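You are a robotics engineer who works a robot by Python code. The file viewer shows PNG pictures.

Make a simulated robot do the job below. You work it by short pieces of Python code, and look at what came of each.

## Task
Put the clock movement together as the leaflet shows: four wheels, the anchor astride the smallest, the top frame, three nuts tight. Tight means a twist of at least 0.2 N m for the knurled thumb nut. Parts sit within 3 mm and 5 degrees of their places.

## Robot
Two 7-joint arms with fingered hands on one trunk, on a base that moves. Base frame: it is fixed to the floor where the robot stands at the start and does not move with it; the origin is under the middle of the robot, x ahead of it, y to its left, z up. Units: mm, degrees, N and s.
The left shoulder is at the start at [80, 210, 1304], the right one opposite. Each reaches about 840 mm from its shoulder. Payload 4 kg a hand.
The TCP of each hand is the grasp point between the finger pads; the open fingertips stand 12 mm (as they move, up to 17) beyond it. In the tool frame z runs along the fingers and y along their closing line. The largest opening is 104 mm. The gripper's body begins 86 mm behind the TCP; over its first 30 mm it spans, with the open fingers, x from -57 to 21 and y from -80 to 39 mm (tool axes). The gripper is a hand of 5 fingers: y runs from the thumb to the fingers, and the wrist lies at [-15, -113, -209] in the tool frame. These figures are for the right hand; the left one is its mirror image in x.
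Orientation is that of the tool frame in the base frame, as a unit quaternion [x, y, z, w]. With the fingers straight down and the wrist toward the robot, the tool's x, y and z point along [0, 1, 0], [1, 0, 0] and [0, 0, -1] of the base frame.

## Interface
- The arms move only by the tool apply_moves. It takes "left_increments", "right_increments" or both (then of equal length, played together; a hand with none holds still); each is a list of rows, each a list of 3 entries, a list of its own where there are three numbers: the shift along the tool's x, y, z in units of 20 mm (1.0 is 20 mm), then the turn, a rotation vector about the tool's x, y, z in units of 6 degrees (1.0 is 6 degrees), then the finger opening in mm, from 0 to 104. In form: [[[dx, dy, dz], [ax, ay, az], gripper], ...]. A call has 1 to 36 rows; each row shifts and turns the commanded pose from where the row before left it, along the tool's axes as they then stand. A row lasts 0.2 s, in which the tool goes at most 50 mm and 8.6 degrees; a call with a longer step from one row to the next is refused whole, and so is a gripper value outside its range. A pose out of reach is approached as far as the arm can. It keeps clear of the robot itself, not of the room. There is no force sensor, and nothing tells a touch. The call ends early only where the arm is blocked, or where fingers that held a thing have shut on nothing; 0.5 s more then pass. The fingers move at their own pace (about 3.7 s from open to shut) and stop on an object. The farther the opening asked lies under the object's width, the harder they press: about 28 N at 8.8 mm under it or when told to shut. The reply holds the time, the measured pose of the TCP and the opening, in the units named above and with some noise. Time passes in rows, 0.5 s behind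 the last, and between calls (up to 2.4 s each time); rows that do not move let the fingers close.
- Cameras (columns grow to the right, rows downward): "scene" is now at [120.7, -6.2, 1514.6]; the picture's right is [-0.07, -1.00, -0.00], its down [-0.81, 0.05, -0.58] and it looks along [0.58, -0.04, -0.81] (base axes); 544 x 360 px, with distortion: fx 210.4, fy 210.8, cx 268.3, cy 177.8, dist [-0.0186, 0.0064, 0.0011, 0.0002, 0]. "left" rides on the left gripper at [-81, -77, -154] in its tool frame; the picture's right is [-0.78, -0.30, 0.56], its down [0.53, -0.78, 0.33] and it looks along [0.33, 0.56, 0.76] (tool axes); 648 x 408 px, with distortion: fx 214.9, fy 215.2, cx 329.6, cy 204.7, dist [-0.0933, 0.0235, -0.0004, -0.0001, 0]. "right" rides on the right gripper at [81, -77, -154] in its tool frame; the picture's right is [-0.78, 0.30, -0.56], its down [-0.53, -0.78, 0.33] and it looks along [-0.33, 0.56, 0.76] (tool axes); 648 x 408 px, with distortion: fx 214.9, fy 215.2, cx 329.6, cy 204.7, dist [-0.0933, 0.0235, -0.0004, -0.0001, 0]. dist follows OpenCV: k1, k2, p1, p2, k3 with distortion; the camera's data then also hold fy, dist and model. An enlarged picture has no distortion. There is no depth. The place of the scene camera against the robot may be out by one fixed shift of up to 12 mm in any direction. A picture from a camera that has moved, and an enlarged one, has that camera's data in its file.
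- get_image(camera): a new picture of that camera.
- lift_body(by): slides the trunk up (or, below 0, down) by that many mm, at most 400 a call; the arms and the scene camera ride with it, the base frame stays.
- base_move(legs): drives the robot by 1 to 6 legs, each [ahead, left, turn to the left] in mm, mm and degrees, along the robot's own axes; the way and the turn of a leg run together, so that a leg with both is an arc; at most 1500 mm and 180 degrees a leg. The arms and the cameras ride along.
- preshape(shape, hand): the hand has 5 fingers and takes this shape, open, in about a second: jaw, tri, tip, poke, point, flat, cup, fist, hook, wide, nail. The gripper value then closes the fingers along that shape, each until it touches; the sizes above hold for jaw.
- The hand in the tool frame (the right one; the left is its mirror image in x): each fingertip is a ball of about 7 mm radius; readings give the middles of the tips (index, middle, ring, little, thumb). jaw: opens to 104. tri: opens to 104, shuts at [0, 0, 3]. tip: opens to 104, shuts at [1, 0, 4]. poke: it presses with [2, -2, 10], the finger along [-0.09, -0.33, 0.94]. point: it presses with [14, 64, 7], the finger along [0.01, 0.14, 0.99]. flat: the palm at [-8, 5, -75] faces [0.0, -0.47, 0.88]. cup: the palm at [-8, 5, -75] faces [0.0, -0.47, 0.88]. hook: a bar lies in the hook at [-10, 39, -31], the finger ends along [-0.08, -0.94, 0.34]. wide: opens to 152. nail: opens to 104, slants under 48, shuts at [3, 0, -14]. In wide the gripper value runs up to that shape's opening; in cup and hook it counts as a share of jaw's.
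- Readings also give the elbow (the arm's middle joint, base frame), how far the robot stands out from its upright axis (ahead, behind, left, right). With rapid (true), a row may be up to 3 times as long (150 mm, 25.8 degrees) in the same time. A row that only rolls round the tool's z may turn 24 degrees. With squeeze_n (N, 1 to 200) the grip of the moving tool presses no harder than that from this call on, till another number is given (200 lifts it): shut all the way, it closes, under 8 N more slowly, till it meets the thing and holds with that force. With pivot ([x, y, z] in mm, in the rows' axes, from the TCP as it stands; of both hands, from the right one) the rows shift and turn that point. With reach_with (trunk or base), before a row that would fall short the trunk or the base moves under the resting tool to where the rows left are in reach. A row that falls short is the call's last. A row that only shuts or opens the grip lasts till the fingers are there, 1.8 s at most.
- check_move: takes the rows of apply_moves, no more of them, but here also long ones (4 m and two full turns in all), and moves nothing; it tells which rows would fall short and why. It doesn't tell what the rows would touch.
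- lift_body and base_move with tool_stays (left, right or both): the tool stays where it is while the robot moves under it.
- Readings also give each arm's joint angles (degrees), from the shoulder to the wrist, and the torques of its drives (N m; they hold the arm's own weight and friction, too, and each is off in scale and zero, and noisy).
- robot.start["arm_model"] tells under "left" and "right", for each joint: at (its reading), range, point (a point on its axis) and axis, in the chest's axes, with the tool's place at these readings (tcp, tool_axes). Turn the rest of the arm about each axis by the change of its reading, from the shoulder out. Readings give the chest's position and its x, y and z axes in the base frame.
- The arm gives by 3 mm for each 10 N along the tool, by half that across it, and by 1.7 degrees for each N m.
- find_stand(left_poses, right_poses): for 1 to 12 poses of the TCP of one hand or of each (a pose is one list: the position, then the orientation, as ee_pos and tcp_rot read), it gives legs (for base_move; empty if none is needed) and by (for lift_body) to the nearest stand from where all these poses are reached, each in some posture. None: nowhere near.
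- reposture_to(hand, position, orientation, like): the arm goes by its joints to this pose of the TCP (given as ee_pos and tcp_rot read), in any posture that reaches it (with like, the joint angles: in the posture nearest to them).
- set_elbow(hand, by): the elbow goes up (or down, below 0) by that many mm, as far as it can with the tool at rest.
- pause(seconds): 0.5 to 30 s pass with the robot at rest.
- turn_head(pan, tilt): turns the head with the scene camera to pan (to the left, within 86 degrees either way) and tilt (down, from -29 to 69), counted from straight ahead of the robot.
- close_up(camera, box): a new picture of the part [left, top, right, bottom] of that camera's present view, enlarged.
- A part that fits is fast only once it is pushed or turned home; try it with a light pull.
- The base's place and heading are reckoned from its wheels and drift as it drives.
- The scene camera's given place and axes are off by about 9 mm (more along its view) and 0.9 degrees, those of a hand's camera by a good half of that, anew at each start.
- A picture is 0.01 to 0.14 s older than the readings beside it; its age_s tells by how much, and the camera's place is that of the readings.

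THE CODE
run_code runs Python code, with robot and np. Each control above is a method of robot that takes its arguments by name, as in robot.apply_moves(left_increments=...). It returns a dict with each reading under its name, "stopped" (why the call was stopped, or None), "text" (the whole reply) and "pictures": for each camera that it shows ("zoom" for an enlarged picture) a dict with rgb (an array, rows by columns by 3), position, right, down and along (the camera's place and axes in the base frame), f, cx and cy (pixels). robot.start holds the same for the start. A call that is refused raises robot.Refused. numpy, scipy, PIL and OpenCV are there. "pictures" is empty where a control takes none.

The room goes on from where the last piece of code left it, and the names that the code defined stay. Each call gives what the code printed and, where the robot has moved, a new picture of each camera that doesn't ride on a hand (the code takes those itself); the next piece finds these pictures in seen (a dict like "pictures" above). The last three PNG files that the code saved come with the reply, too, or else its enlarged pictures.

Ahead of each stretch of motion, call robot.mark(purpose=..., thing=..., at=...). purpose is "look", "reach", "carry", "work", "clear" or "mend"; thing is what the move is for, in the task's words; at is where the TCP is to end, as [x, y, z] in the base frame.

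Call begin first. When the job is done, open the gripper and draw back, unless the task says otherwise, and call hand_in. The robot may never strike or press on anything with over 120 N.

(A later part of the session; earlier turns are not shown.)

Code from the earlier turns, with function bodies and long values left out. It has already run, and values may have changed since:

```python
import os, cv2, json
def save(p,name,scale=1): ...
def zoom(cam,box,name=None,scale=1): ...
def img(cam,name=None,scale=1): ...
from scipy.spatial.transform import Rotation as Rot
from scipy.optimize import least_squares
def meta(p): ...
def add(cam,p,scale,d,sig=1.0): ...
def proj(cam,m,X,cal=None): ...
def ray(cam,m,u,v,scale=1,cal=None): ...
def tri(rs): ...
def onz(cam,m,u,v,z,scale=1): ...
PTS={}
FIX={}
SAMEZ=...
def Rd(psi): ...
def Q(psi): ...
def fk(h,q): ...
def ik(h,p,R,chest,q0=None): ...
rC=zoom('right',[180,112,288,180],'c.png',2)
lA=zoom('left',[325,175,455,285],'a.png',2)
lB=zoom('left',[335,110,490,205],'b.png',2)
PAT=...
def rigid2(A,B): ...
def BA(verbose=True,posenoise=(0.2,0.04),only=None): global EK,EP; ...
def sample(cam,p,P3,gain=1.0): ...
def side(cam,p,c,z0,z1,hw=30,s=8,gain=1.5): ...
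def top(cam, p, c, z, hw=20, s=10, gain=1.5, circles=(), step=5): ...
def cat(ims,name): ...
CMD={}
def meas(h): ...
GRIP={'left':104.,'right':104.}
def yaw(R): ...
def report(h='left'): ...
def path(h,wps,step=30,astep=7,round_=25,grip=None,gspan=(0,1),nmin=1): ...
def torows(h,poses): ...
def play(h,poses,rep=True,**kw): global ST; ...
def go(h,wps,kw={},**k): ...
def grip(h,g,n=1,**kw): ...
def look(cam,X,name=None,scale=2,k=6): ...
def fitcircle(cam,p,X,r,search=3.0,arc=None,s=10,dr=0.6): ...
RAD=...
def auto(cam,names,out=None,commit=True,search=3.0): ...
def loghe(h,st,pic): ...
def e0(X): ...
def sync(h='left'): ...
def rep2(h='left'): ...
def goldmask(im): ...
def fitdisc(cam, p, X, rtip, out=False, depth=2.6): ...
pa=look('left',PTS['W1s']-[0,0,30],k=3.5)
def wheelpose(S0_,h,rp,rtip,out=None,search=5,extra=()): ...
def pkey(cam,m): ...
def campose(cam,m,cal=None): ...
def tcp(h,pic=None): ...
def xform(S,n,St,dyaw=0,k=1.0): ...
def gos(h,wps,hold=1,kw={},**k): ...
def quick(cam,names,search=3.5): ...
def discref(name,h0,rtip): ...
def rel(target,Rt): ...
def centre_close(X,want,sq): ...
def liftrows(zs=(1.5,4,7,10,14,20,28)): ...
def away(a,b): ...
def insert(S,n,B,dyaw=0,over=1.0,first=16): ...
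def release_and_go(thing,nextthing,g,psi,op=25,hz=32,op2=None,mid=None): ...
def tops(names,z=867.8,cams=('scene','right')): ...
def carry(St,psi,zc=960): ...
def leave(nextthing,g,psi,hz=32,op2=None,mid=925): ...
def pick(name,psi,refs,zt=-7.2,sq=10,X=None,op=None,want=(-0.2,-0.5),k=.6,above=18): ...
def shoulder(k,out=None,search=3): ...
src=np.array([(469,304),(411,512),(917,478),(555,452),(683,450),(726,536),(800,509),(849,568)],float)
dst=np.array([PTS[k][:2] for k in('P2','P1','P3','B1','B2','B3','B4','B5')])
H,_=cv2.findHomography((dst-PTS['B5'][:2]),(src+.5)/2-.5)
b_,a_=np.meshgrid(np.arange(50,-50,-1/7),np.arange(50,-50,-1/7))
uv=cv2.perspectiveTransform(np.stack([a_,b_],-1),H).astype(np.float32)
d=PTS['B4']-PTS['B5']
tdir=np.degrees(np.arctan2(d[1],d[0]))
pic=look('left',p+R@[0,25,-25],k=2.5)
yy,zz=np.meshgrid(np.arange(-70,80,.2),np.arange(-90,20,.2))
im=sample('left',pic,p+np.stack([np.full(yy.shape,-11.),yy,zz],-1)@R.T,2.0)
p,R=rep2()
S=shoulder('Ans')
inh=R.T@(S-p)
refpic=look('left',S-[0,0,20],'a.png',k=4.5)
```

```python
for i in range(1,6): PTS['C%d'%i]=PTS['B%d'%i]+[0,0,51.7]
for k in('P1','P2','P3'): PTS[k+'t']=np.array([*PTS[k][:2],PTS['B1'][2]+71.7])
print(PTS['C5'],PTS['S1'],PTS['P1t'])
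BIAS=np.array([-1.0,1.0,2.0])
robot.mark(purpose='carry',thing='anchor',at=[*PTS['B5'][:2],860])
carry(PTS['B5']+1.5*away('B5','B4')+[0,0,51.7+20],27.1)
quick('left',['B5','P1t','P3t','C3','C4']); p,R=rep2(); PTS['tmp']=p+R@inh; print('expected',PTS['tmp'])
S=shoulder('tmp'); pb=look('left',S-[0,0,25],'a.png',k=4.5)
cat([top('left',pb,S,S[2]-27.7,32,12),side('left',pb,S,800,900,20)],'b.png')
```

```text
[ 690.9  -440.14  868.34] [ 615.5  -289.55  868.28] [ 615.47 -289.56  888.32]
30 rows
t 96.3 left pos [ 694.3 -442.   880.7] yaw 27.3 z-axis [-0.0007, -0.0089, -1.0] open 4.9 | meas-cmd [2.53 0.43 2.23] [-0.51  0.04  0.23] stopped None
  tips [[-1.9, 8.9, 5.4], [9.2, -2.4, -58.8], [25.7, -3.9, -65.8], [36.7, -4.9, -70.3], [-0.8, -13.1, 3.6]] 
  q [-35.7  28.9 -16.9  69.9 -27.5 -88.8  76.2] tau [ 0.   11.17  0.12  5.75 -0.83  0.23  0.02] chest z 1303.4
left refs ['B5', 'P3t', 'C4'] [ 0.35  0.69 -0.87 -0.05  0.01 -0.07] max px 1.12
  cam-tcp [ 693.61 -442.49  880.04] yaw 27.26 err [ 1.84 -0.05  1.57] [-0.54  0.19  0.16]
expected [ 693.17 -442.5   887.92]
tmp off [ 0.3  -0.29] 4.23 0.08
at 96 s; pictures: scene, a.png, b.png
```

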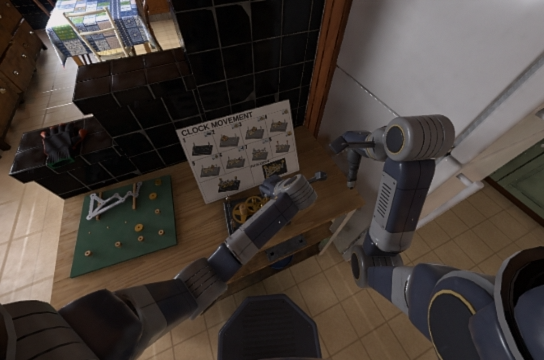

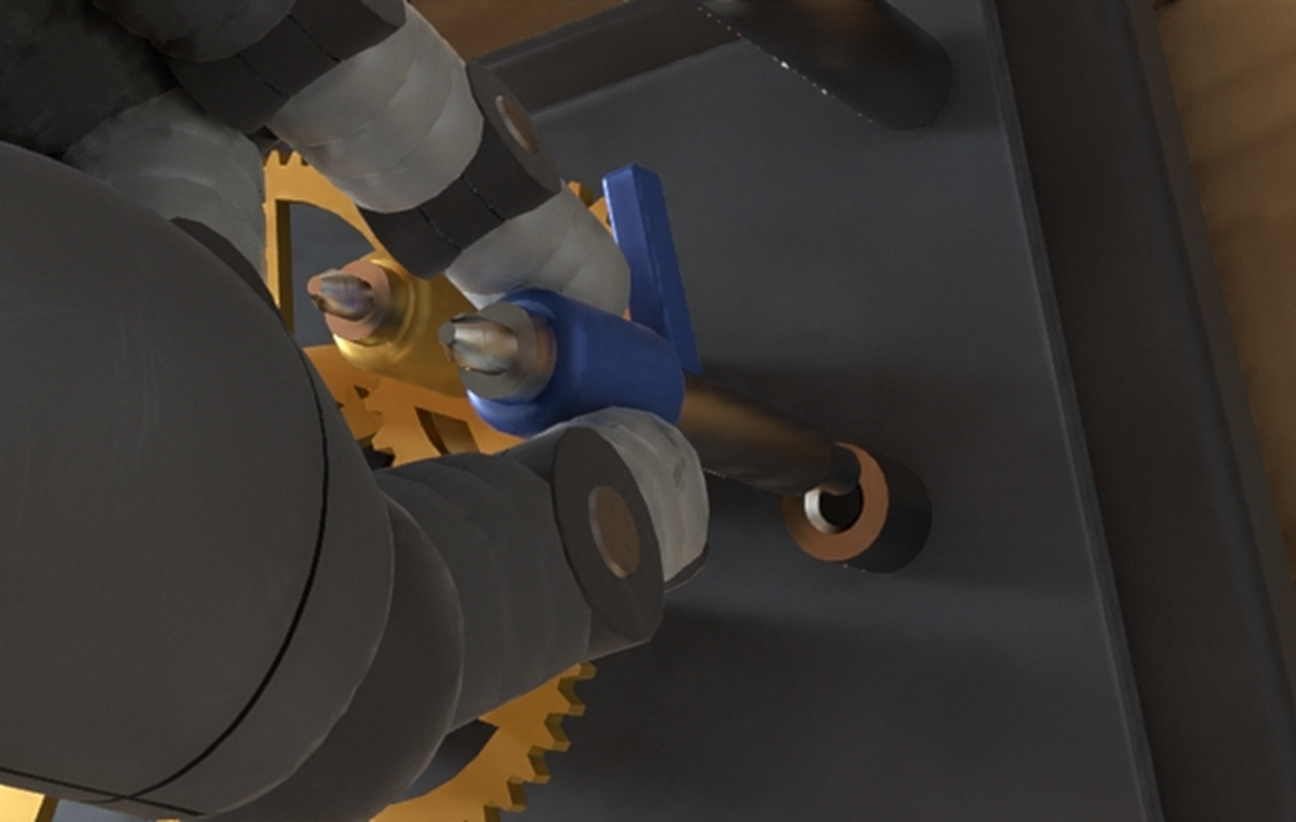

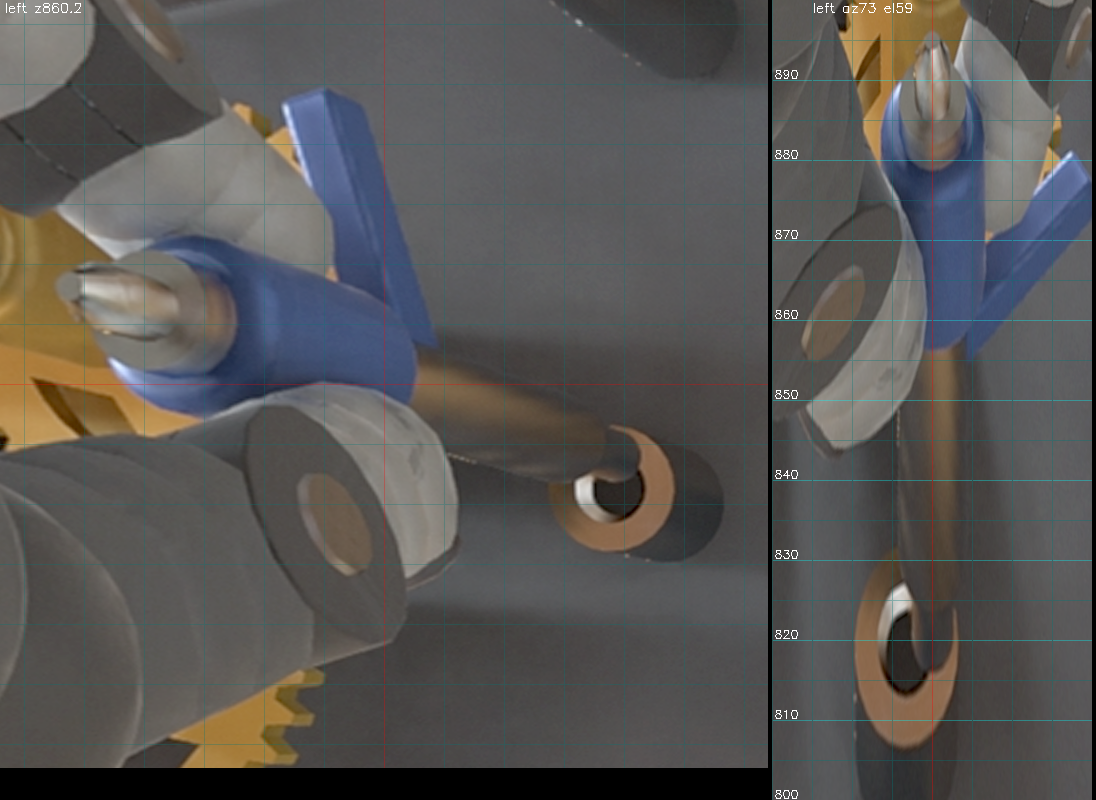

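```python
w1=xform(S,np.array([.0143,.047,1]),PTS['B5']+[0,0,51.7+15.5],0.3,k=1)
gos('left',[w1],step=3.2,hold=0)
quick('left',['B5','P1t','P3t','C3']); p,R=rep2(); PTS['tmp']=p+R@inh; print('expected',PTS['tmp'],PTS['B5'])
S=shoulder('tmp'); pb=look('left',S-[0,0,25],'a.png',k=4.5)
cat([top('left',pb,S,S[2]-27.7,32,12),side('left',pb,PTS['B5'],800,900,20)],'b.png')
```

```text
t 97.0 left pos [ 691.4 -438.7  875.7] yaw 27.7 z-axis [0.0131, 0.0411, -0.9991] open 4.9 | meas-cmd [2.1  0.71 1.28] [-0.35  0.04  0.34] stopped None
  tips [[-1.9, 8.9, 5.4], [9.2, -2.4, -58.8], [25.7, -3.9, -65.8], [36.7, -4.9, -70.3], [-0.8, -13.1, 3.6]] 
  q [-36.6  28.9 -17.9  68.4 -30.  -89.8  77.6] tau [-0.38 12.59  0.01  5.39 -0.96  0.15  0.1 ] chest z 1303.4
left refs ['B5'] [-0.62  0.46 -0.01 -0.02 -0.03  0.01] max px 0.05
  cam-tcp [ 690.95 -439.22  875.28] yaw 27.63 err [1.65 0.19 0.86] [-0.26 -0.03  0.25]
expected [ 690.38 -439.64  883.14] [ 690.9  -440.14  816.64]
tmp off [ 0.24 -0.35] 4.29 0.06
at 97 s; pictures: scene, a.png, b.png
```

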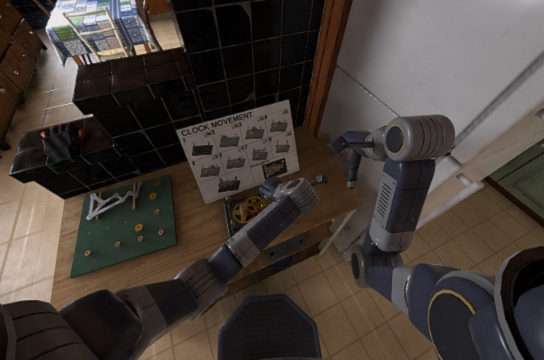

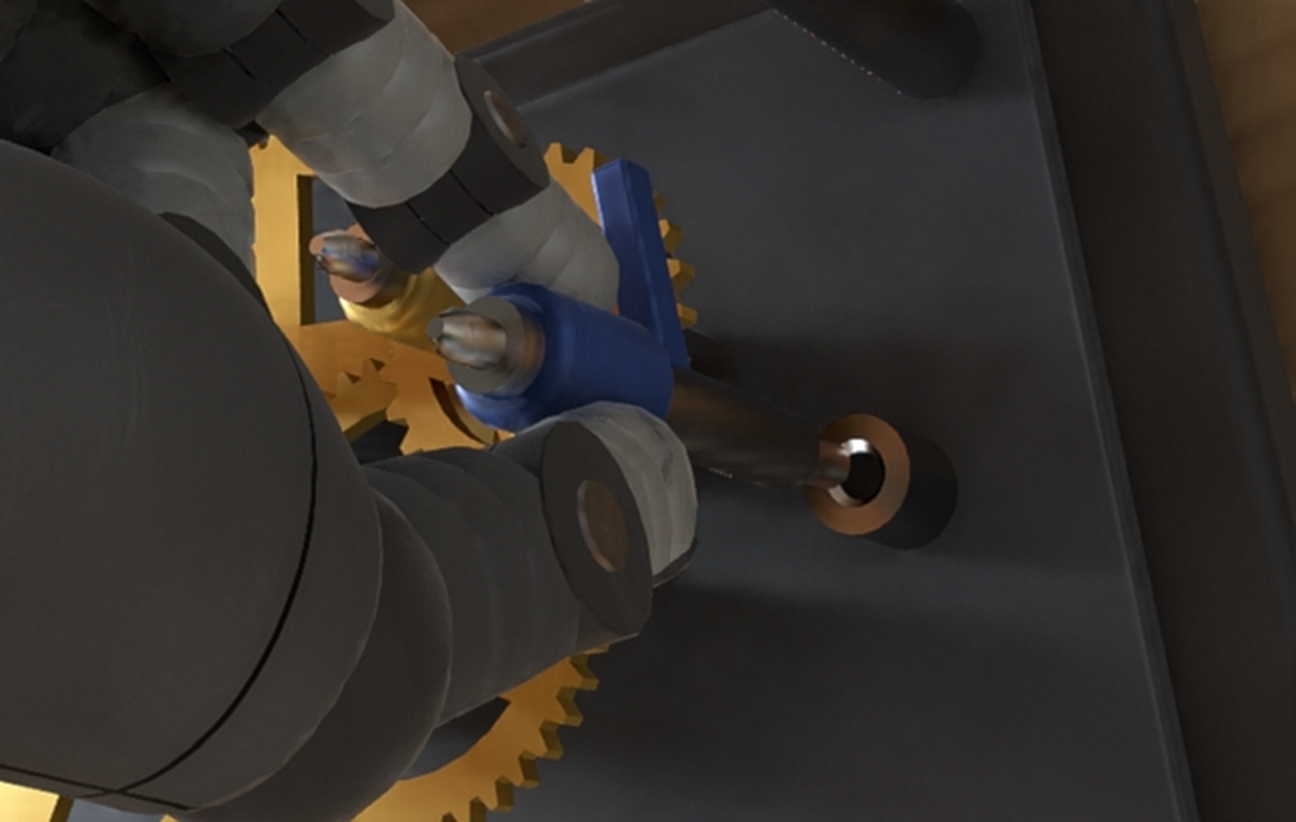

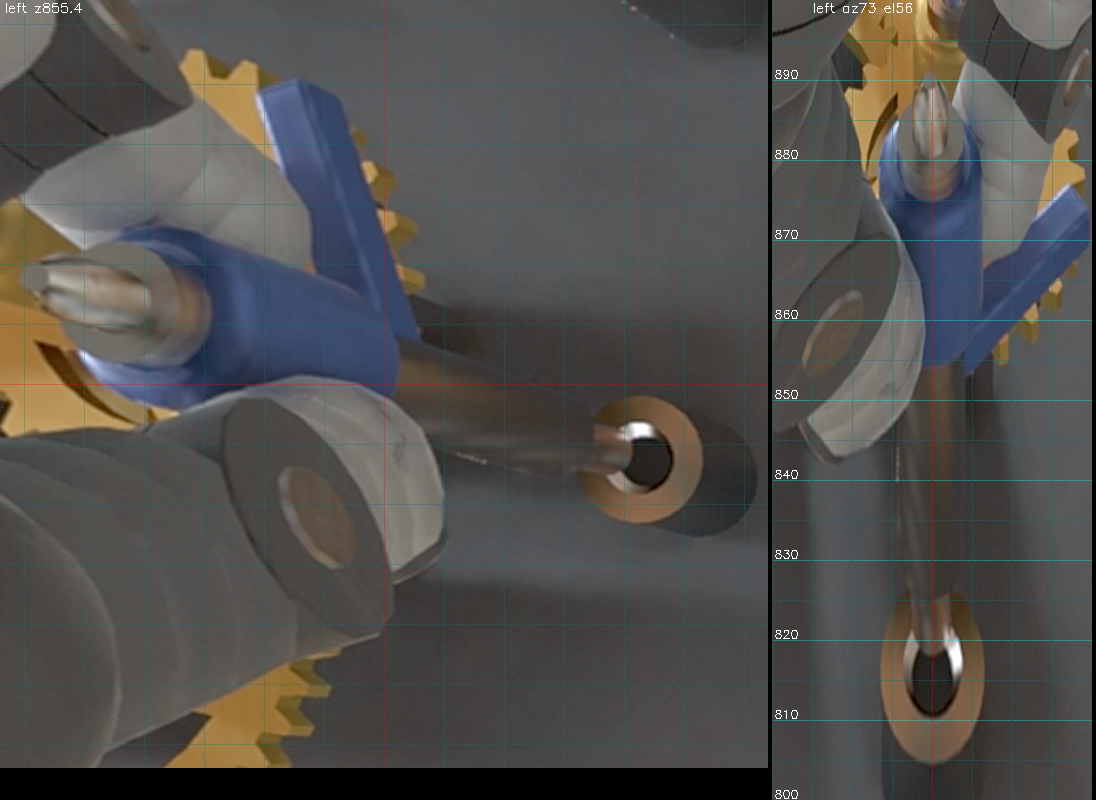

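```python
w1=xform(S,np.array([0,0,1.]),PTS['B5']+[0,0,51.7-0.7],-0.7)
gos('left',[w1],step=3.0,hold=1)
quick('left',['P1t','P3t','C3','C4']); p,R=rep2(); print('expected',p+R@inh,PTS['C5'])
S=shoulder('C5'); pb=look('left',S-[0,0,25],'a.png',k=4.5)
cat([top('left',pb,PTS['C5'],S[2]-27.7,32,12),side('left',pb,PTS['B5'],800,900,20)],'b.png')
```

```text
t 98.8 left pos [ 691.8 -439.4  861.1] yaw 26.7 z-axis [0.0146, 0.0427, -0.999] open 4.9 | meas-cmd [2.21 0.16 2.17] [-0.24  0.    0.05] stopped None
  tips [[-1.9, 8.9, 5.4], [9.2, -2.4, -58.8], [25.7, -3.9, -65.8], [36.7, -4.9, -70.3], [-0.8, -13.1, 3.6]] 
  q [-36.5  28.1 -18.2  66.6 -30.  -87.2  78.2] tau [-0.28 11.11  0.08  5.85 -0.83  0.07  0.05] chest z 1303.4
left no refs
  cam-tcp [ 690.11 -439.24  860.8 ] yaw 26.60 err [0.52 0.31 1.87] [-0.25 -0.04 -0.07]
expected [ 689.53 -439.66  868.65] [ 690.9  -440.14  868.34]
C5 off [-1.22  0.42] 4.27 0.07
at 99 s; pictures: scene, a.png, b.png
```

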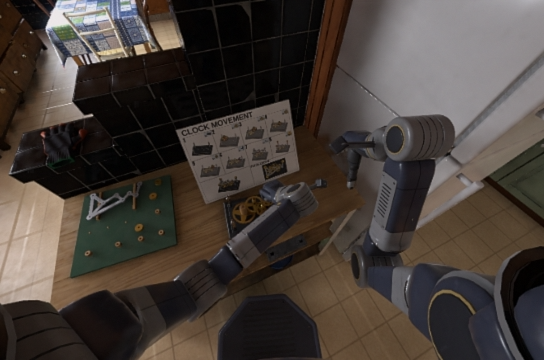

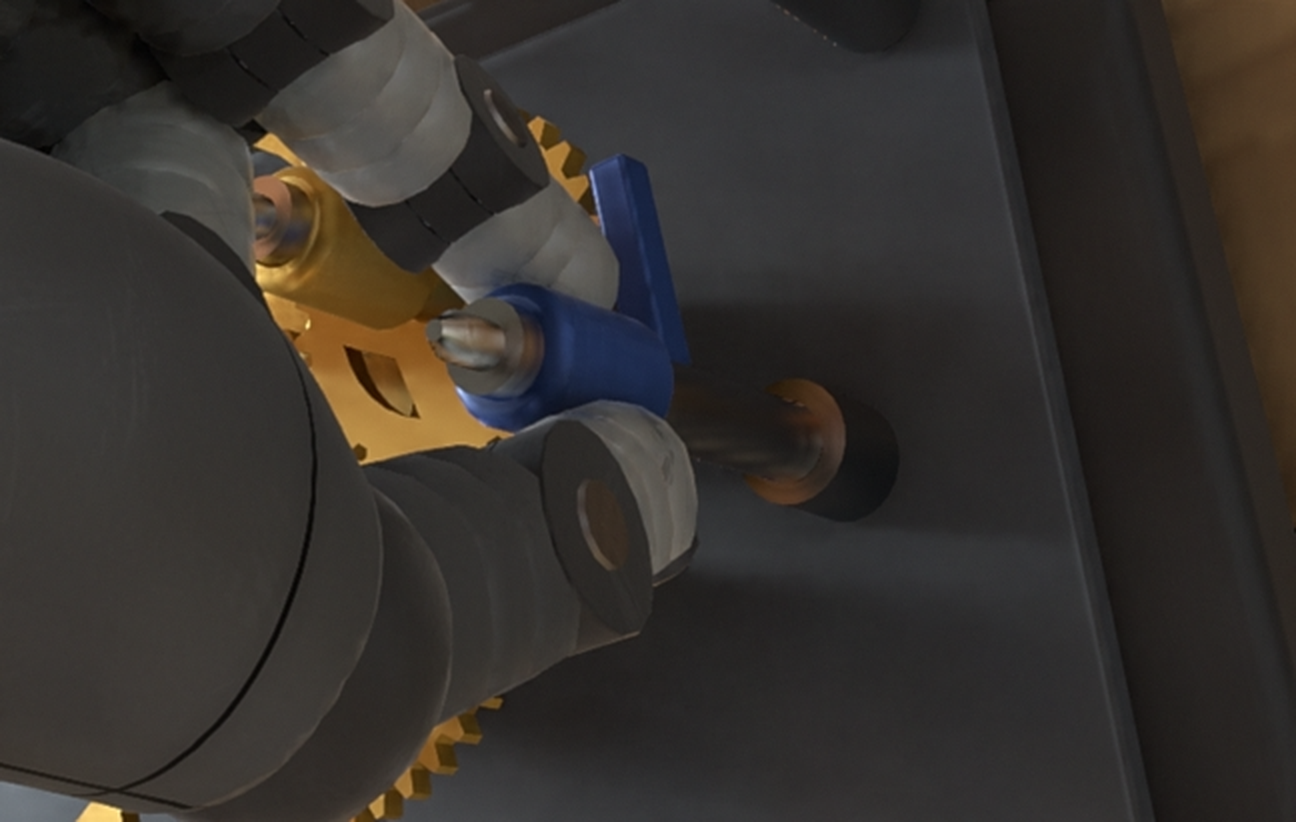

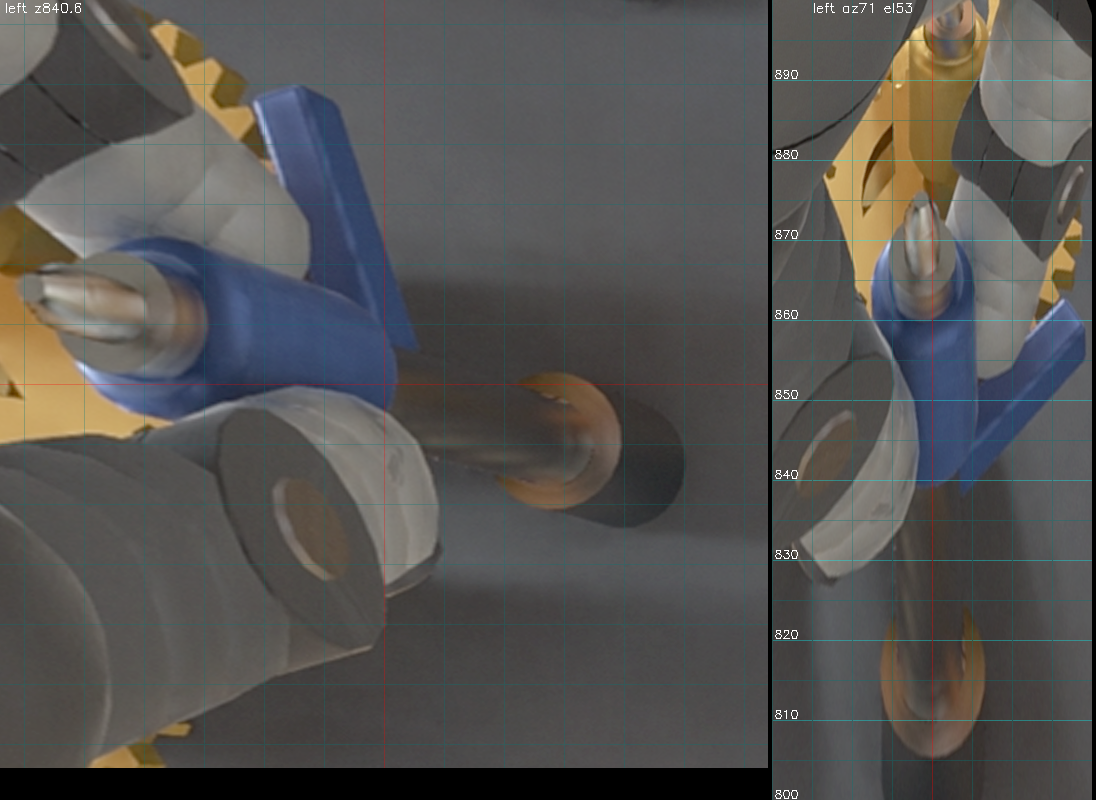

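```python
p,R=CMD['left']
robot.mark(purpose='clear',thing='anchor',at=(p+[0,0,50]).tolist())
play('left',[(p+[0.7,-0.3,0],R,23)])
quick('left',['P1t','P3t','C3','C4']); p,R=rep2()
S=shoulder('C5'); pb=look('left',S-[0,0,25],k=4.5)
cat([top('left',pb,PTS['C5'],S[2]-27.7,32,12),side('left',pb,PTS['B5'],800,900,20)],'b.png')
quick('scene',['nutA','nutB','Fp1','Fp2','Fp3'])
FN=['Fp1','Fp2','Fp3','Fw1','Fw2','Fw3','Fw4','Fa']
fc=np.array([765,180,PTS['Fw1'][2]]); pic=look('scene',fc,k=5); cat([top('scene',pic,fc,fc[2],110,4,step=10)],'a.png')
for k in FN: print(k,PTS[k])
```

```text
t 100.3 left pos [ 692.4 -439.8  862.6] yaw 26.7 z-axis [0.0146, 0.0427, -0.999] open 22.3 | meas-cmd [2.11 0.06 3.67] [-0.24  0.    0.05] stopped None
  tips [[0.2, 19.2, 3.7], [8.2, -4.7, -48.5], [24.8, -7.5, -58.4], [37.9, -8.2, -62.3], [0.0, -20.2, 2.8]] 
  q [-36.6  28.4 -18.2  66.3 -29.9 -87.2  78.2] tau [-0.46 11.19 -0.03  5.5  -0.87  0.12  0.04] chest z 1303.4
left refs ['P3t'] [-1.06 -0.07 -0.05  0.   -0.04 -0.  ] max px 0.06
  cam-tcp [ 690.35 -440.52  861.9 ] yaw 26.65 err [ 0.06 -0.66  2.97] [-0.17  0.01 -0.02]
C5 off [-0.44  0.3 ] 4.26 0.05
scene refs ['nutA', 'nutB', 'Fp1', 'Fp2', 'Fp3'] [-0.16 -0.    0.18 -0.    0.01  0.  ] max px 0.54
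Fp1 [692.84 250.74 809.56]
Fp2 [785.12 276.71 809.57]
Fp3 [830.81 107.02 809.65]
Fw1 [750.74 222.4  809.53]
Fw2 [782.44 185.69 809.57]
Fw3 [759.57 152.15 809.6 ]
Fw4 [788.77 135.73 809.57]
Fa [778.18 105.58 809.6 ]
at 100 s; pictures: scene, b.png, a.png
```

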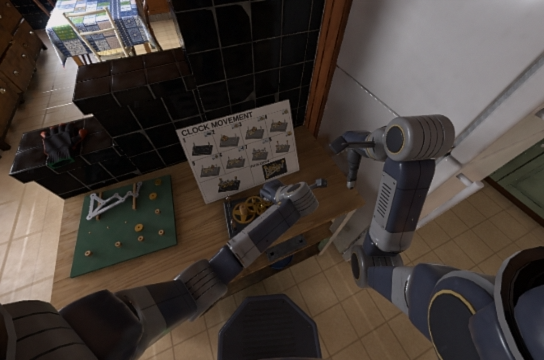

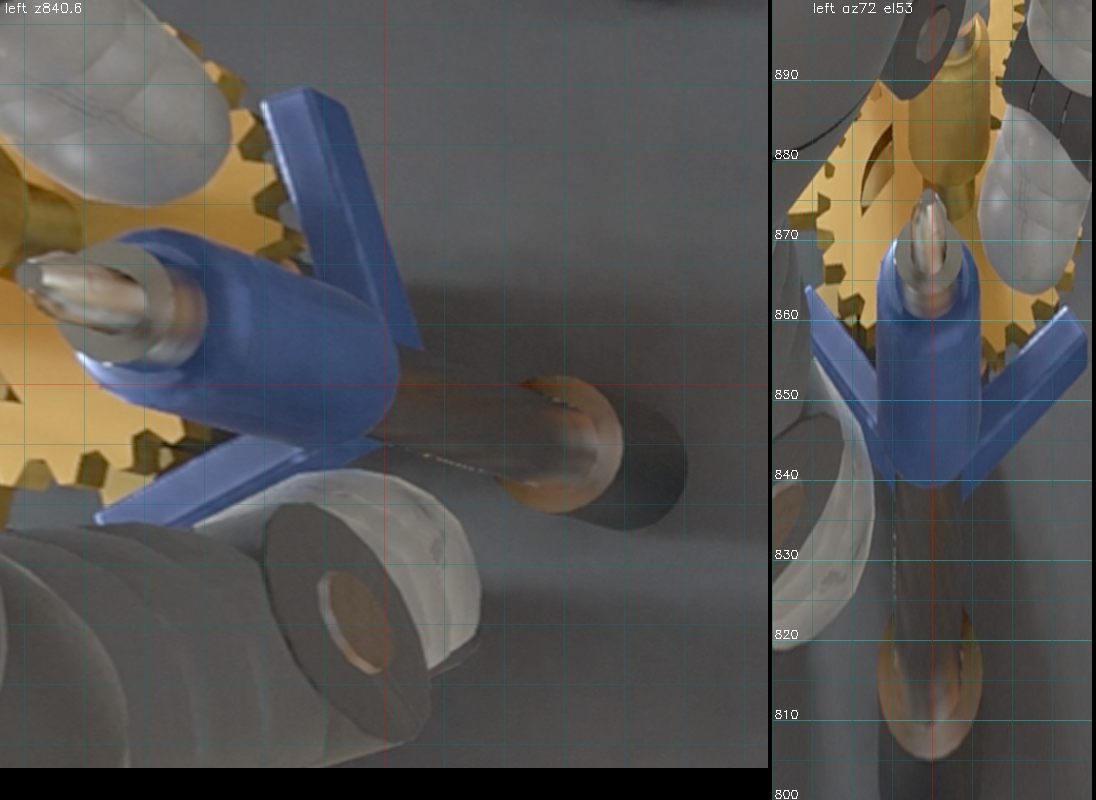

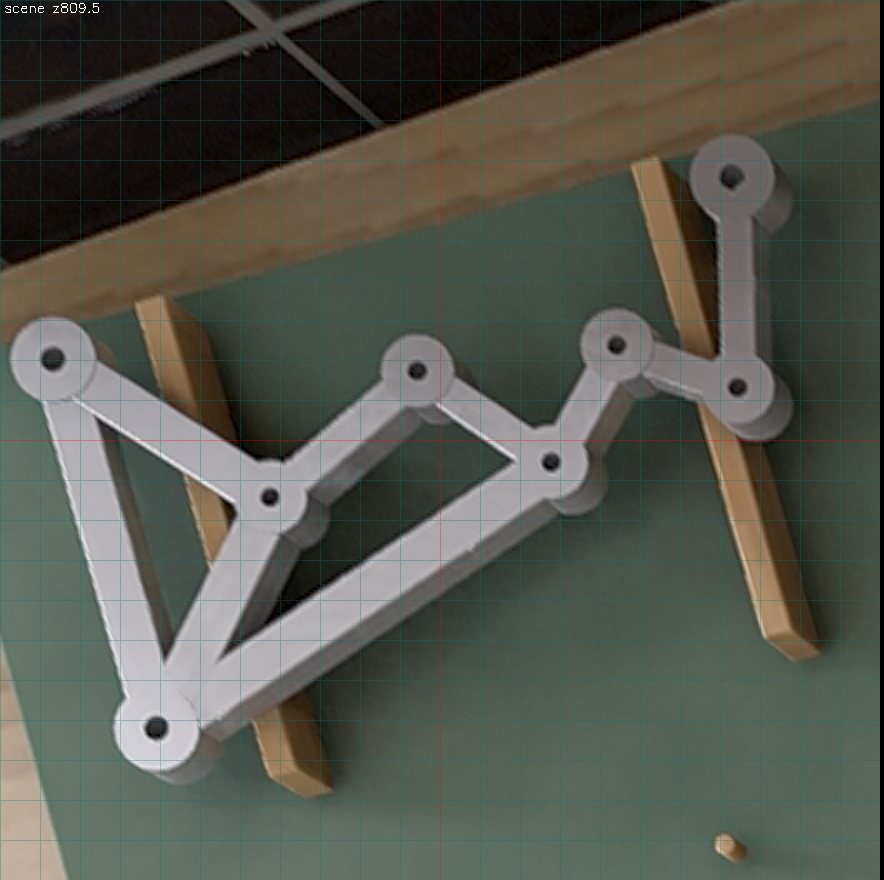

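```python
p,R=CMD['left']
go('left',[(p+[0,0,70],R)],step=25,kw=dict(rep=False))
psiF=38.0; RF=Rd(psiF); mid=(PTS['Fw1']+PTS['Fw2'])/2
gF=mid+RF@[0.8,-18.2-0.6,0]; gF[2]=PTS['Fw1'][2]; print(gF)
robot.mark(purpose='reach',thing='top frame',at=gF.tolist())
ST=robot.preshape(shape='tri',hand='left'); GRIP['left']=104
gos('left',[(p+[0,80,80],Rd(28)),(gF+[-25,-70,110],RF),(gF+[0,0,65],RF),(gF+[0,0,28],RF)],step=36,round_=40,grip=58,hold=2)
pb=look('left',gF,'a.png',k=2.2)
auto('left',['nutA','nutB','nutC','K1','K2','Fa','Fw2','Fw3','Fw4','Fp3'],search=3.5)
BA(only=['Fw1','Fw3'],posenoise=(0.9,0.12)); rep2()
cat([side('left',look('left',PTS[k]),PTS[k],780,825,15,10) for k in('Fw3','Fa','Fp3')]+[side('left',look('left',PTS['nutB']),PTS['nutB'],770,825,18,10)],'b.png')
cat(tops(['B1','B2','B3','B4','B5'],z=PTS['C1'][2],cams=('scene',)),'c.png')
```

```text
[751.28 193.1  809.53]
t 108.0 left pos [750.5 194.9 838.3] yaw 38.2 z-axis [0.0001, -0.0045, -1.0] open 57.6 | meas-cmd [-0.78  1.8   0.77] [-0.26 -0.    0.15] stopped None
  tips [[-9.1, 37.1, 3.9], [8.9, 36.0, 3.6], [24.6, -7.3, -54.9], [36.1, -7.6, -61.9], [-0.1, -37.4, 2.8]] 
  q [ 35.   40.1  13.7  44.3  -2.7 -47.2  -9.8] tau [-0.61 14.24 -0.74  6.14  0.03  0.85  0.1 ] chest z 1304.3
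left nutA [-3.5 -3.5] r 2.65 e 0.00 REJECT
left nutB [0.44 0.16] r 3.33 e 0.02 ok
left nutC [0.72 0.09] r 3.34 e 0.02 ok
left K1 [-3.5 -3.5] r 7.40 e 0.00 REJECT
left K2 [1.6  0.41] r 7.40 e 0.00 REJECT
left Fa [0.43 0.46] r 2.53 e 0.02 ok
left Fw2 [0.32 0.79] r 2.52 e 0.02 ok
left Fw3 [0.24 0.72] r 2.53 e 0.01 ok
left Fw4 [0.43 0.65] r 2.53 e 0.01 ok
left Fp3 [0.71 0.47] r 3.24 e 0.02 ok
scene [ -5.11   1.16 -11.64  -0.51   0.27   0.26] +- [1.12 1.32 1.25 0.09 0.09 0.09]
left [0.31 2.17 0.65 0.1  0.04 0.39] +- [0.48 0.5  0.65 0.08 0.07 0.08]
right [ 0.03 -0.74  1.44  0.26 -0.11 -0.04] +- [1.13 1.06 1.05 0.11 0.1  0.11]
Fw1 [750.73 222.39 809.57] +- [0.5  0.49 0.6 ] res mm [0.2 0.1 0.2 0.1 0.1]
Fw3 [759.55 152.15 809.66] +- [0.47 0.43 0.59] res mm [0.2 0.3 0.2 0.2 0.3 0.1 0.1 0. ]
rms 0.4540804971786418 epoch [ 1.18  4.11 -0.13]
  cam-tcp [749.42 195.25 836.52] yaw 38.09 err [-1.86  2.16 -1.01] [-0.3   0.12  0.09]
at 108 s; pictures: scene, a.png, b.png, c.png
```

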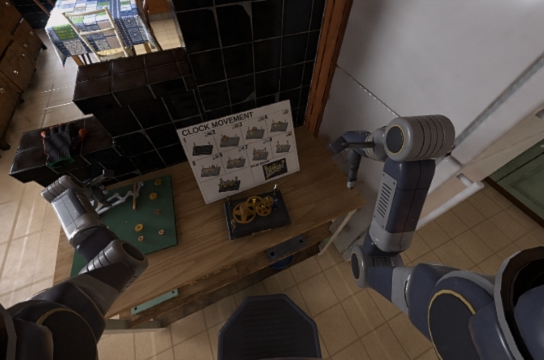

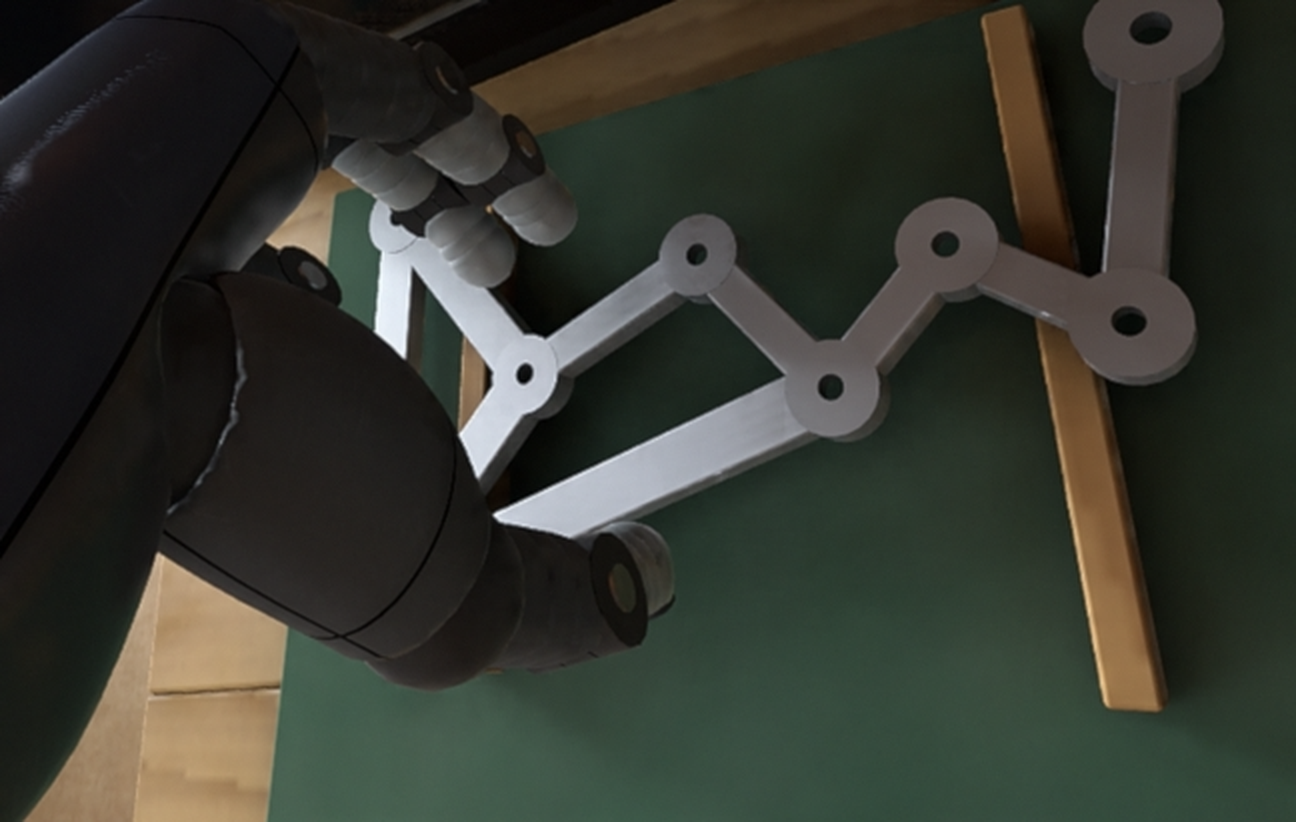

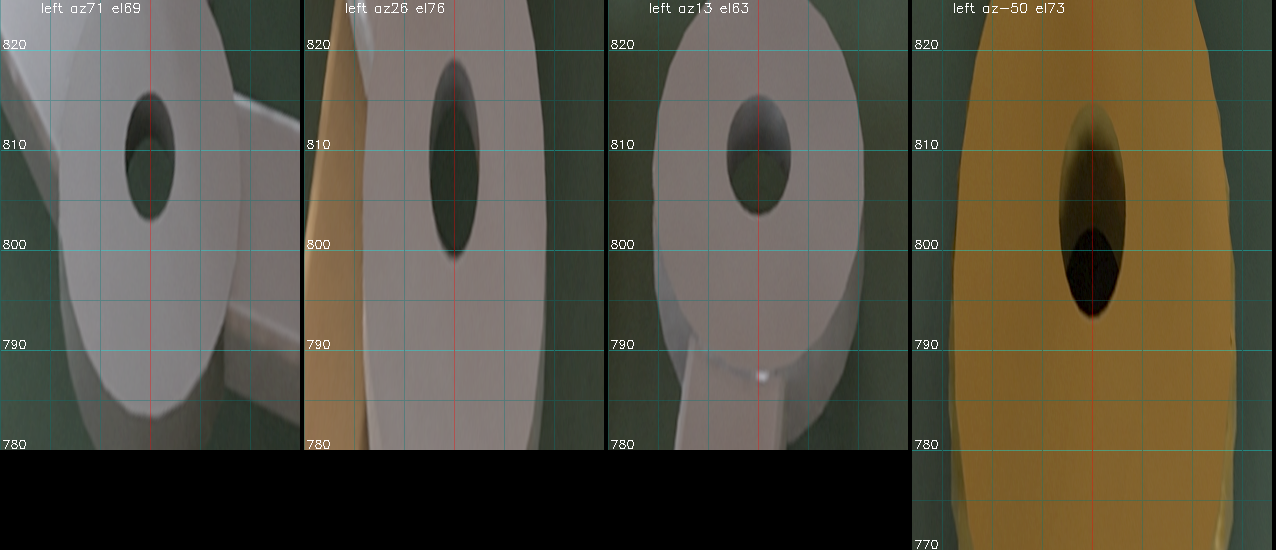

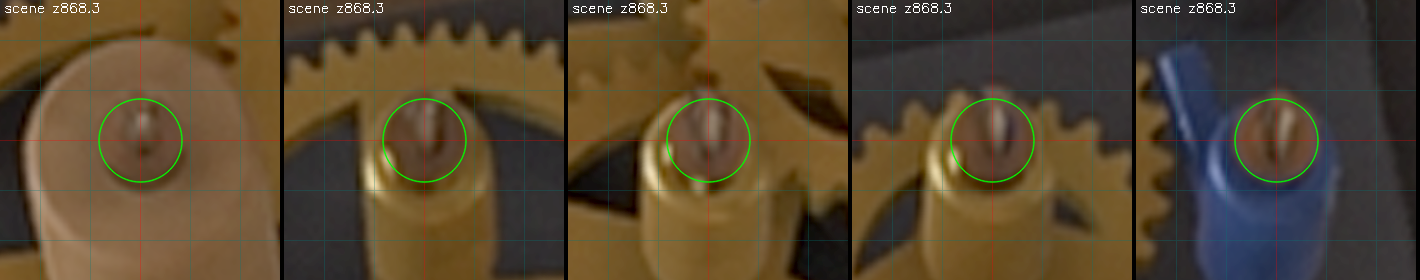

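```python
for k in ('Fw1','Fw2','Fw3','Fw4','Fa'): RAD[k]=2.5
for k in ('Fp1','Fp2','Fp3'): RAD[k]=3.2
gF[2]=809.2
err=(tcp('left')[0]-CMD['left'][0])*.8
gos('left',[(gF+[0,0,16]-err,RF),(gF-err,RF)],step=8,round_=5,hold=1)
quick('left',['nutB','nutC','Fw1','Fw2','Fw3','Fw4','Fa','Fp3']); p,R=rep2(); print(R.T@(gF-p))
pb=look('left',gF,'a.png',k=2.2)
auto('left',['nutB','nutC','Fw1','Fa','Fw2','Fw3','Fw4','Fp3'],search=2); BA(only=FN,posenoise=(0.9,0.12))
```

```text
t 109.5 left pos [752.1 191.4 811.5] yaw 38.2 z-axis [-0.0026, -0.0054, -1.0] open 57.6 | meas-cmd [-0.67  0.03  1.49] [-0.31  0.15  0.15] stopped None
  tips [[-9.1, 37.1, 3.9], [8.9, 36.0, 3.6], [24.6, -7.3, -54.9], [36.1, -7.6, -61.9], [-0.1, -37.4, 2.8]] 
  q [ 35.2  40.5  13.7  38.5  -2.9 -41.9  -9.7] tau [-0.14 14.67 -0.41  6.48  0.11  0.86  0.02] chest z 1304.3
left refs ['nutB', 'nutC', 'Fw1', 'Fw2', 'Fw3', 'Fw4', 'Fa', 'Fp3'] [ 0.05 -0.27 -1.16  0.04  0.11  0.03] max px 0.98
  cam-tcp [750.68 191.89 810.18] yaw 38.07 err [-2.09  0.52  0.18] [-0.33  0.16  0.07]
[0.58 1.22 0.98]
left nutB [-0.01  0.01] r 3.31 e 0.02 ok
left nutC [-0.01 -0.  ] r 3.33 e 0.02 ok
left Fw1 [0.06 0.06] r 2.48 e 0.02 ok
left Fa [-0.01  0.02] r 2.52 e 0.02 ok
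left Fw2 [-0.03 -0.01] r 2.52 e 0.01 ok
left Fw3 [-0.07 -0.03] r 2.51 e 0.02 ok
left Fw4 [-0.01 -0.01] r 2.52 e 0.01 ok
left Fp3 [-0.03 -0.01] r 3.22 e 0.02 ok
scene [ -4.96   1.01 -11.87  -0.51   0.27   0.25] +- [1.1  1.3  1.23 0.09 0.08 0.09]
left [0.29 2.09 0.51 0.1  0.05 0.38] +- [0.46 0.48 0.64 0.08 0.07 0.08]
right [ 0.28 -0.74  1.39  0.27 -0.11 -0.05] +- [1.12 1.04 1.04 0.11 0.1  0.1 ]
Fa [778.26 105.66 809.57] +- [0.46 0.41 0.58] res mm [0.2 0.1 0.1 0.  0.  0.  0.  0.  0. ]
Fp1 [692.81 250.83 809.54] +- [0.47 0.47 0.59] res mm [0.1 0.2 0.1 0.2 0.3 0.3 0.  0.1]
Fp2 [785.12 276.84 809.55] +- [0.55 0.56 0.6 ] res mm [0.1 0.3 0.1 0. ]
Fp3 [830.9  107.1  809.62] +- [0.52 0.46 0.59] res mm [0.1 0.3 0.1 0.1 0.1 0.  0.  0. ]
Fw1 [750.77 222.51 809.51] +- [0.48 0.48 0.59] res mm [0.2 0.2 0.2 0.1 0.1 0. ]
Fw2 [782.41 185.74 809.55] +- [0.49 0.47 0.59] res mm [0.1 0.3 0.2 0.2 0.1 0.  0. ]
Fw3 [759.55 152.21 809.6 ] +- [0.45 0.42 0.58] res mm [0.2 0.3 0.2 0.2 0.3 0.1 0.1 0.  0. ]
Fw4 [788.8  135.81 809.55] +- [0.48 0.44 0.59] res mm [0.2 0.2 0.1 0.1 0.  0.  0. ]
rms 0.4495626400451137 epoch [ 1.25  4.   -0.13]
at 110 s; pictures: scene, a.png
```

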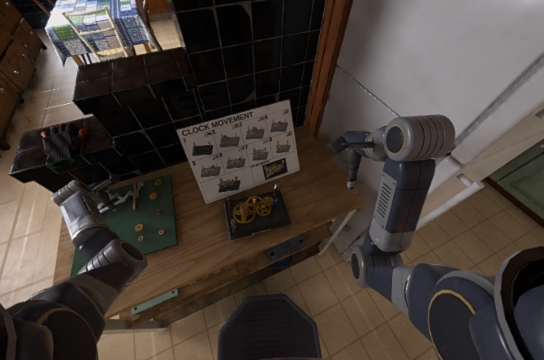

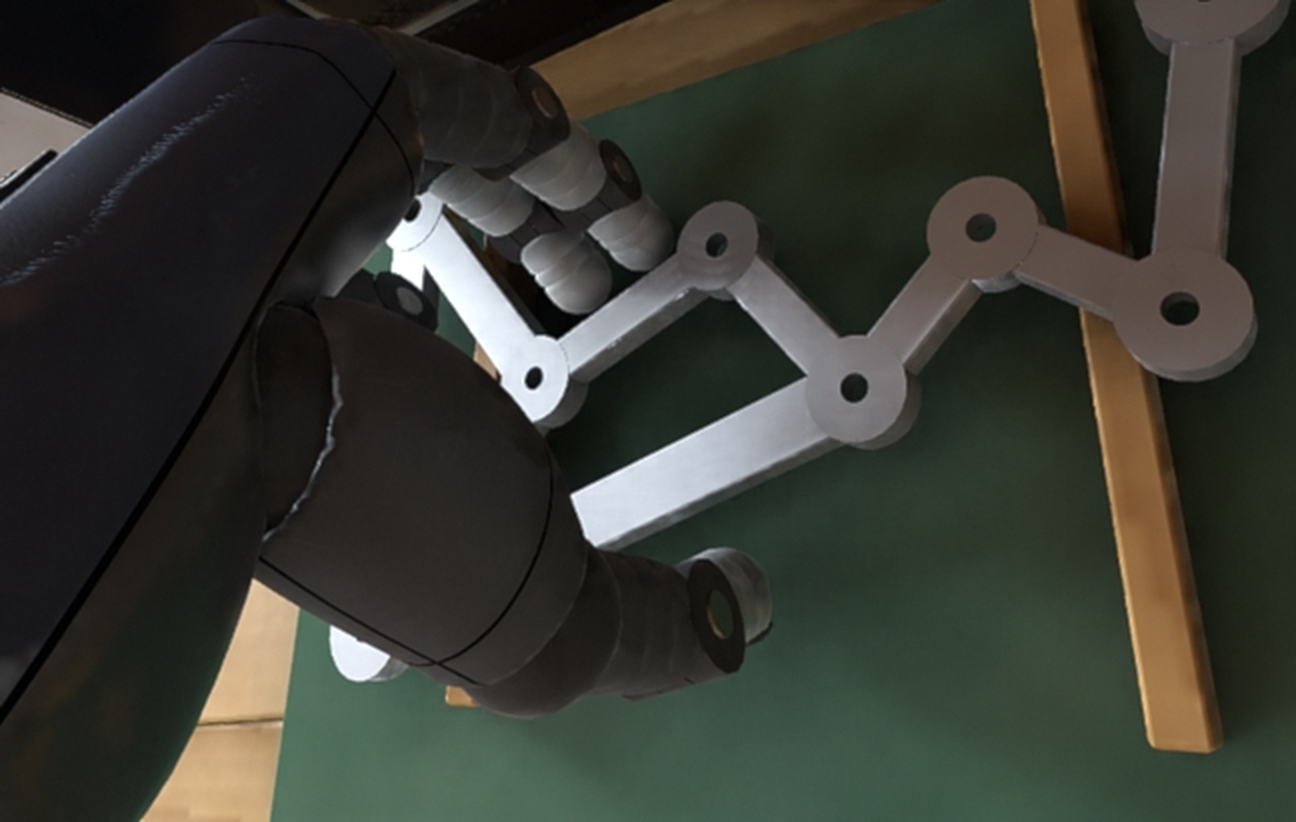

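```python
FM={k:PTS[k]-gF for k in FN}
def framepose(c,Rf,cams={'left':['Fw1','Fw2','Fw3','Fw4','Fa','Fp3']},search=3.5,out=None):
    for it in range(2):
        obs=[]; ims=[]
        for cam,names in cams.items():
            for k in names:
                X0=c+Rf@FM[k]; pic=look(cam,X0); X,r_,e=fitcircle(cam,pic,X0,RAD[k],search if it==0 else 1.2,dr=.4)
                ok=e<0.08 and abs(r_-RAD[k])<0.2
                if ok: obs.append((cam,k,pic,proj(cam,pic,X)))
                ims.append(top(cam,pic,X0,X0[2],10,10,circles=[RAD[k]] if ok else []))
        def res(x):
            Rx=Rot.from_rotvec(np.radians(x[3:])).as_matrix()@Rf
            return np.concatenate([proj(cam,pic,c+x[:3]+Rx@FM[k])-uv for cam,k,pic,uv in obs]+[x*0.02])
        f=least_squares(res,np.zeros(6),loss='soft_l1',f_scale=.5); c=c+f.x[:3]; Rf=Rot.from_rotvec(np.radians(f.x[3:])).as_matrix()@Rf
    print('frame',c,'rotvec',np.degrees(Rot.from_matrix(Rf).as_rotvec()),[o[0][0]+o[1] for o in obs],'max px',abs(f.fun[:-6]).max().round(2))
    if out: cat(ims,out)
    return c,Rf
centre_close(gF,[0,0,0],12)
quick('left',['nutB','nutC']); p,R=rep2()
c,Rf=framepose(gF.copy(),np.eye(3)); cin,Rin=R.T@(c-p),R.T@Rf; print(cin)
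th,R2_,t2,rs_=rigid2(np.array([PTS[a][:2] for a,b in PAT]),np.array([PTS[b][:2] for a,b in PAT])); thF=np.degrees(th); cT=R2_@gF[:2]+t2; print('target',cT,thF,abs(rs_).max())
robot.mark(purpose='carry',thing='top frame',at=[*cT,876])
play('left',liftrows((2,5,10,17,25)))
quick('left',['nutB','nutC']); p,R=rep2()
c,Rf=framepose(p+R@cin,R@Rin,out='b.png'); cin,Rin=R.T@(c-p),R.T@Rf; print(cin)
pb=look('left',c,'a.png',k=2.2)
```

```text
t 111.2 left pos [754.3 193.3 809.2] yaw 38.3 z-axis [-0.0008, -0.0063, -1.0] open 38.8 | meas-cmd [0.91 0.86 0.06] [-0.36  0.05  0.3 ] stopped None
  tips [[-8.4, 27.5, 4.1], [8.6, 26.1, 4.0], [24.8, -7.7, -59.6], [35.7, -6.7, -66.5], [-0.4, -28.1, 2.9]] 
  q [ 35.3  40.8  13.7  37.9  -2.9 -41.6  -9.7] tau [-0.88 13.87 -0.68  6.39  0.16  0.68  0.06] chest z 1304.3
left refs ['nutB', 'nutC'] [ 0.42  1.44 -0.24 -0.03  0.02  0.03] max px 0.04
  cam-tcp [751.7  193.28 808.75] yaw 38.14 err [-1.69  0.84 -0.39] [-0.32  0.06  0.14]
frame [750.7  192.58 808.9 ] rotvec [-0.12 -0.07 -0.1 ] ['lFw1', 'lFw2', 'lFw3', 'lFw4', 'lFa', 'lFp3'] max px 0.21
[ 0.07 -1.22 -0.15]
target [ 670.  -351.2] -3.857823352963935 0.03730014079785349
t 112.7 left pos [754.6 191.7 834.4] yaw 38.2 z-axis [-0.0026, -0.0054, -1.0] open 38.9 | meas-cmd [ 1.21 -0.74  0.26] [-0.31  0.15  0.2 ] stopped None
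  tips [[-8.4, 27.5, 4.1], [8.7, 25.9, 4.0], [25.4, -3.6, -66.2], [37.0, -4.6, -71.1], [-0.4, -28.1, 2.9]] 
  q [ 34.5  40.2  13.6  43.6  -3.1 -46.7  -9. ] tau [-0.01 16.94 -0.5   7.35  0.3   1.35  0.03] chest z 1304.3
left refs ['nutB', 'nutC'] [ 1.07 -0.4  -0.97  0.03  0.07  0.  ] max px 0.08
  cam-tcp [752.95 191.07 833.39] yaw 38.12 err [-0.45 -1.36 -0.75] [-0.34  0.17  0.12]
frame [751.74 190.31 833.02] rotvec [-3.14 -1.47  0.74] ['lFw1', 'lFw2', 'lFw3', 'lFw4', 'lFa', 'lFp3'] max px 0.3
[ 0.15 -1.42  0.37]
at 113 s; pictures: scene, b.png, a.png
```

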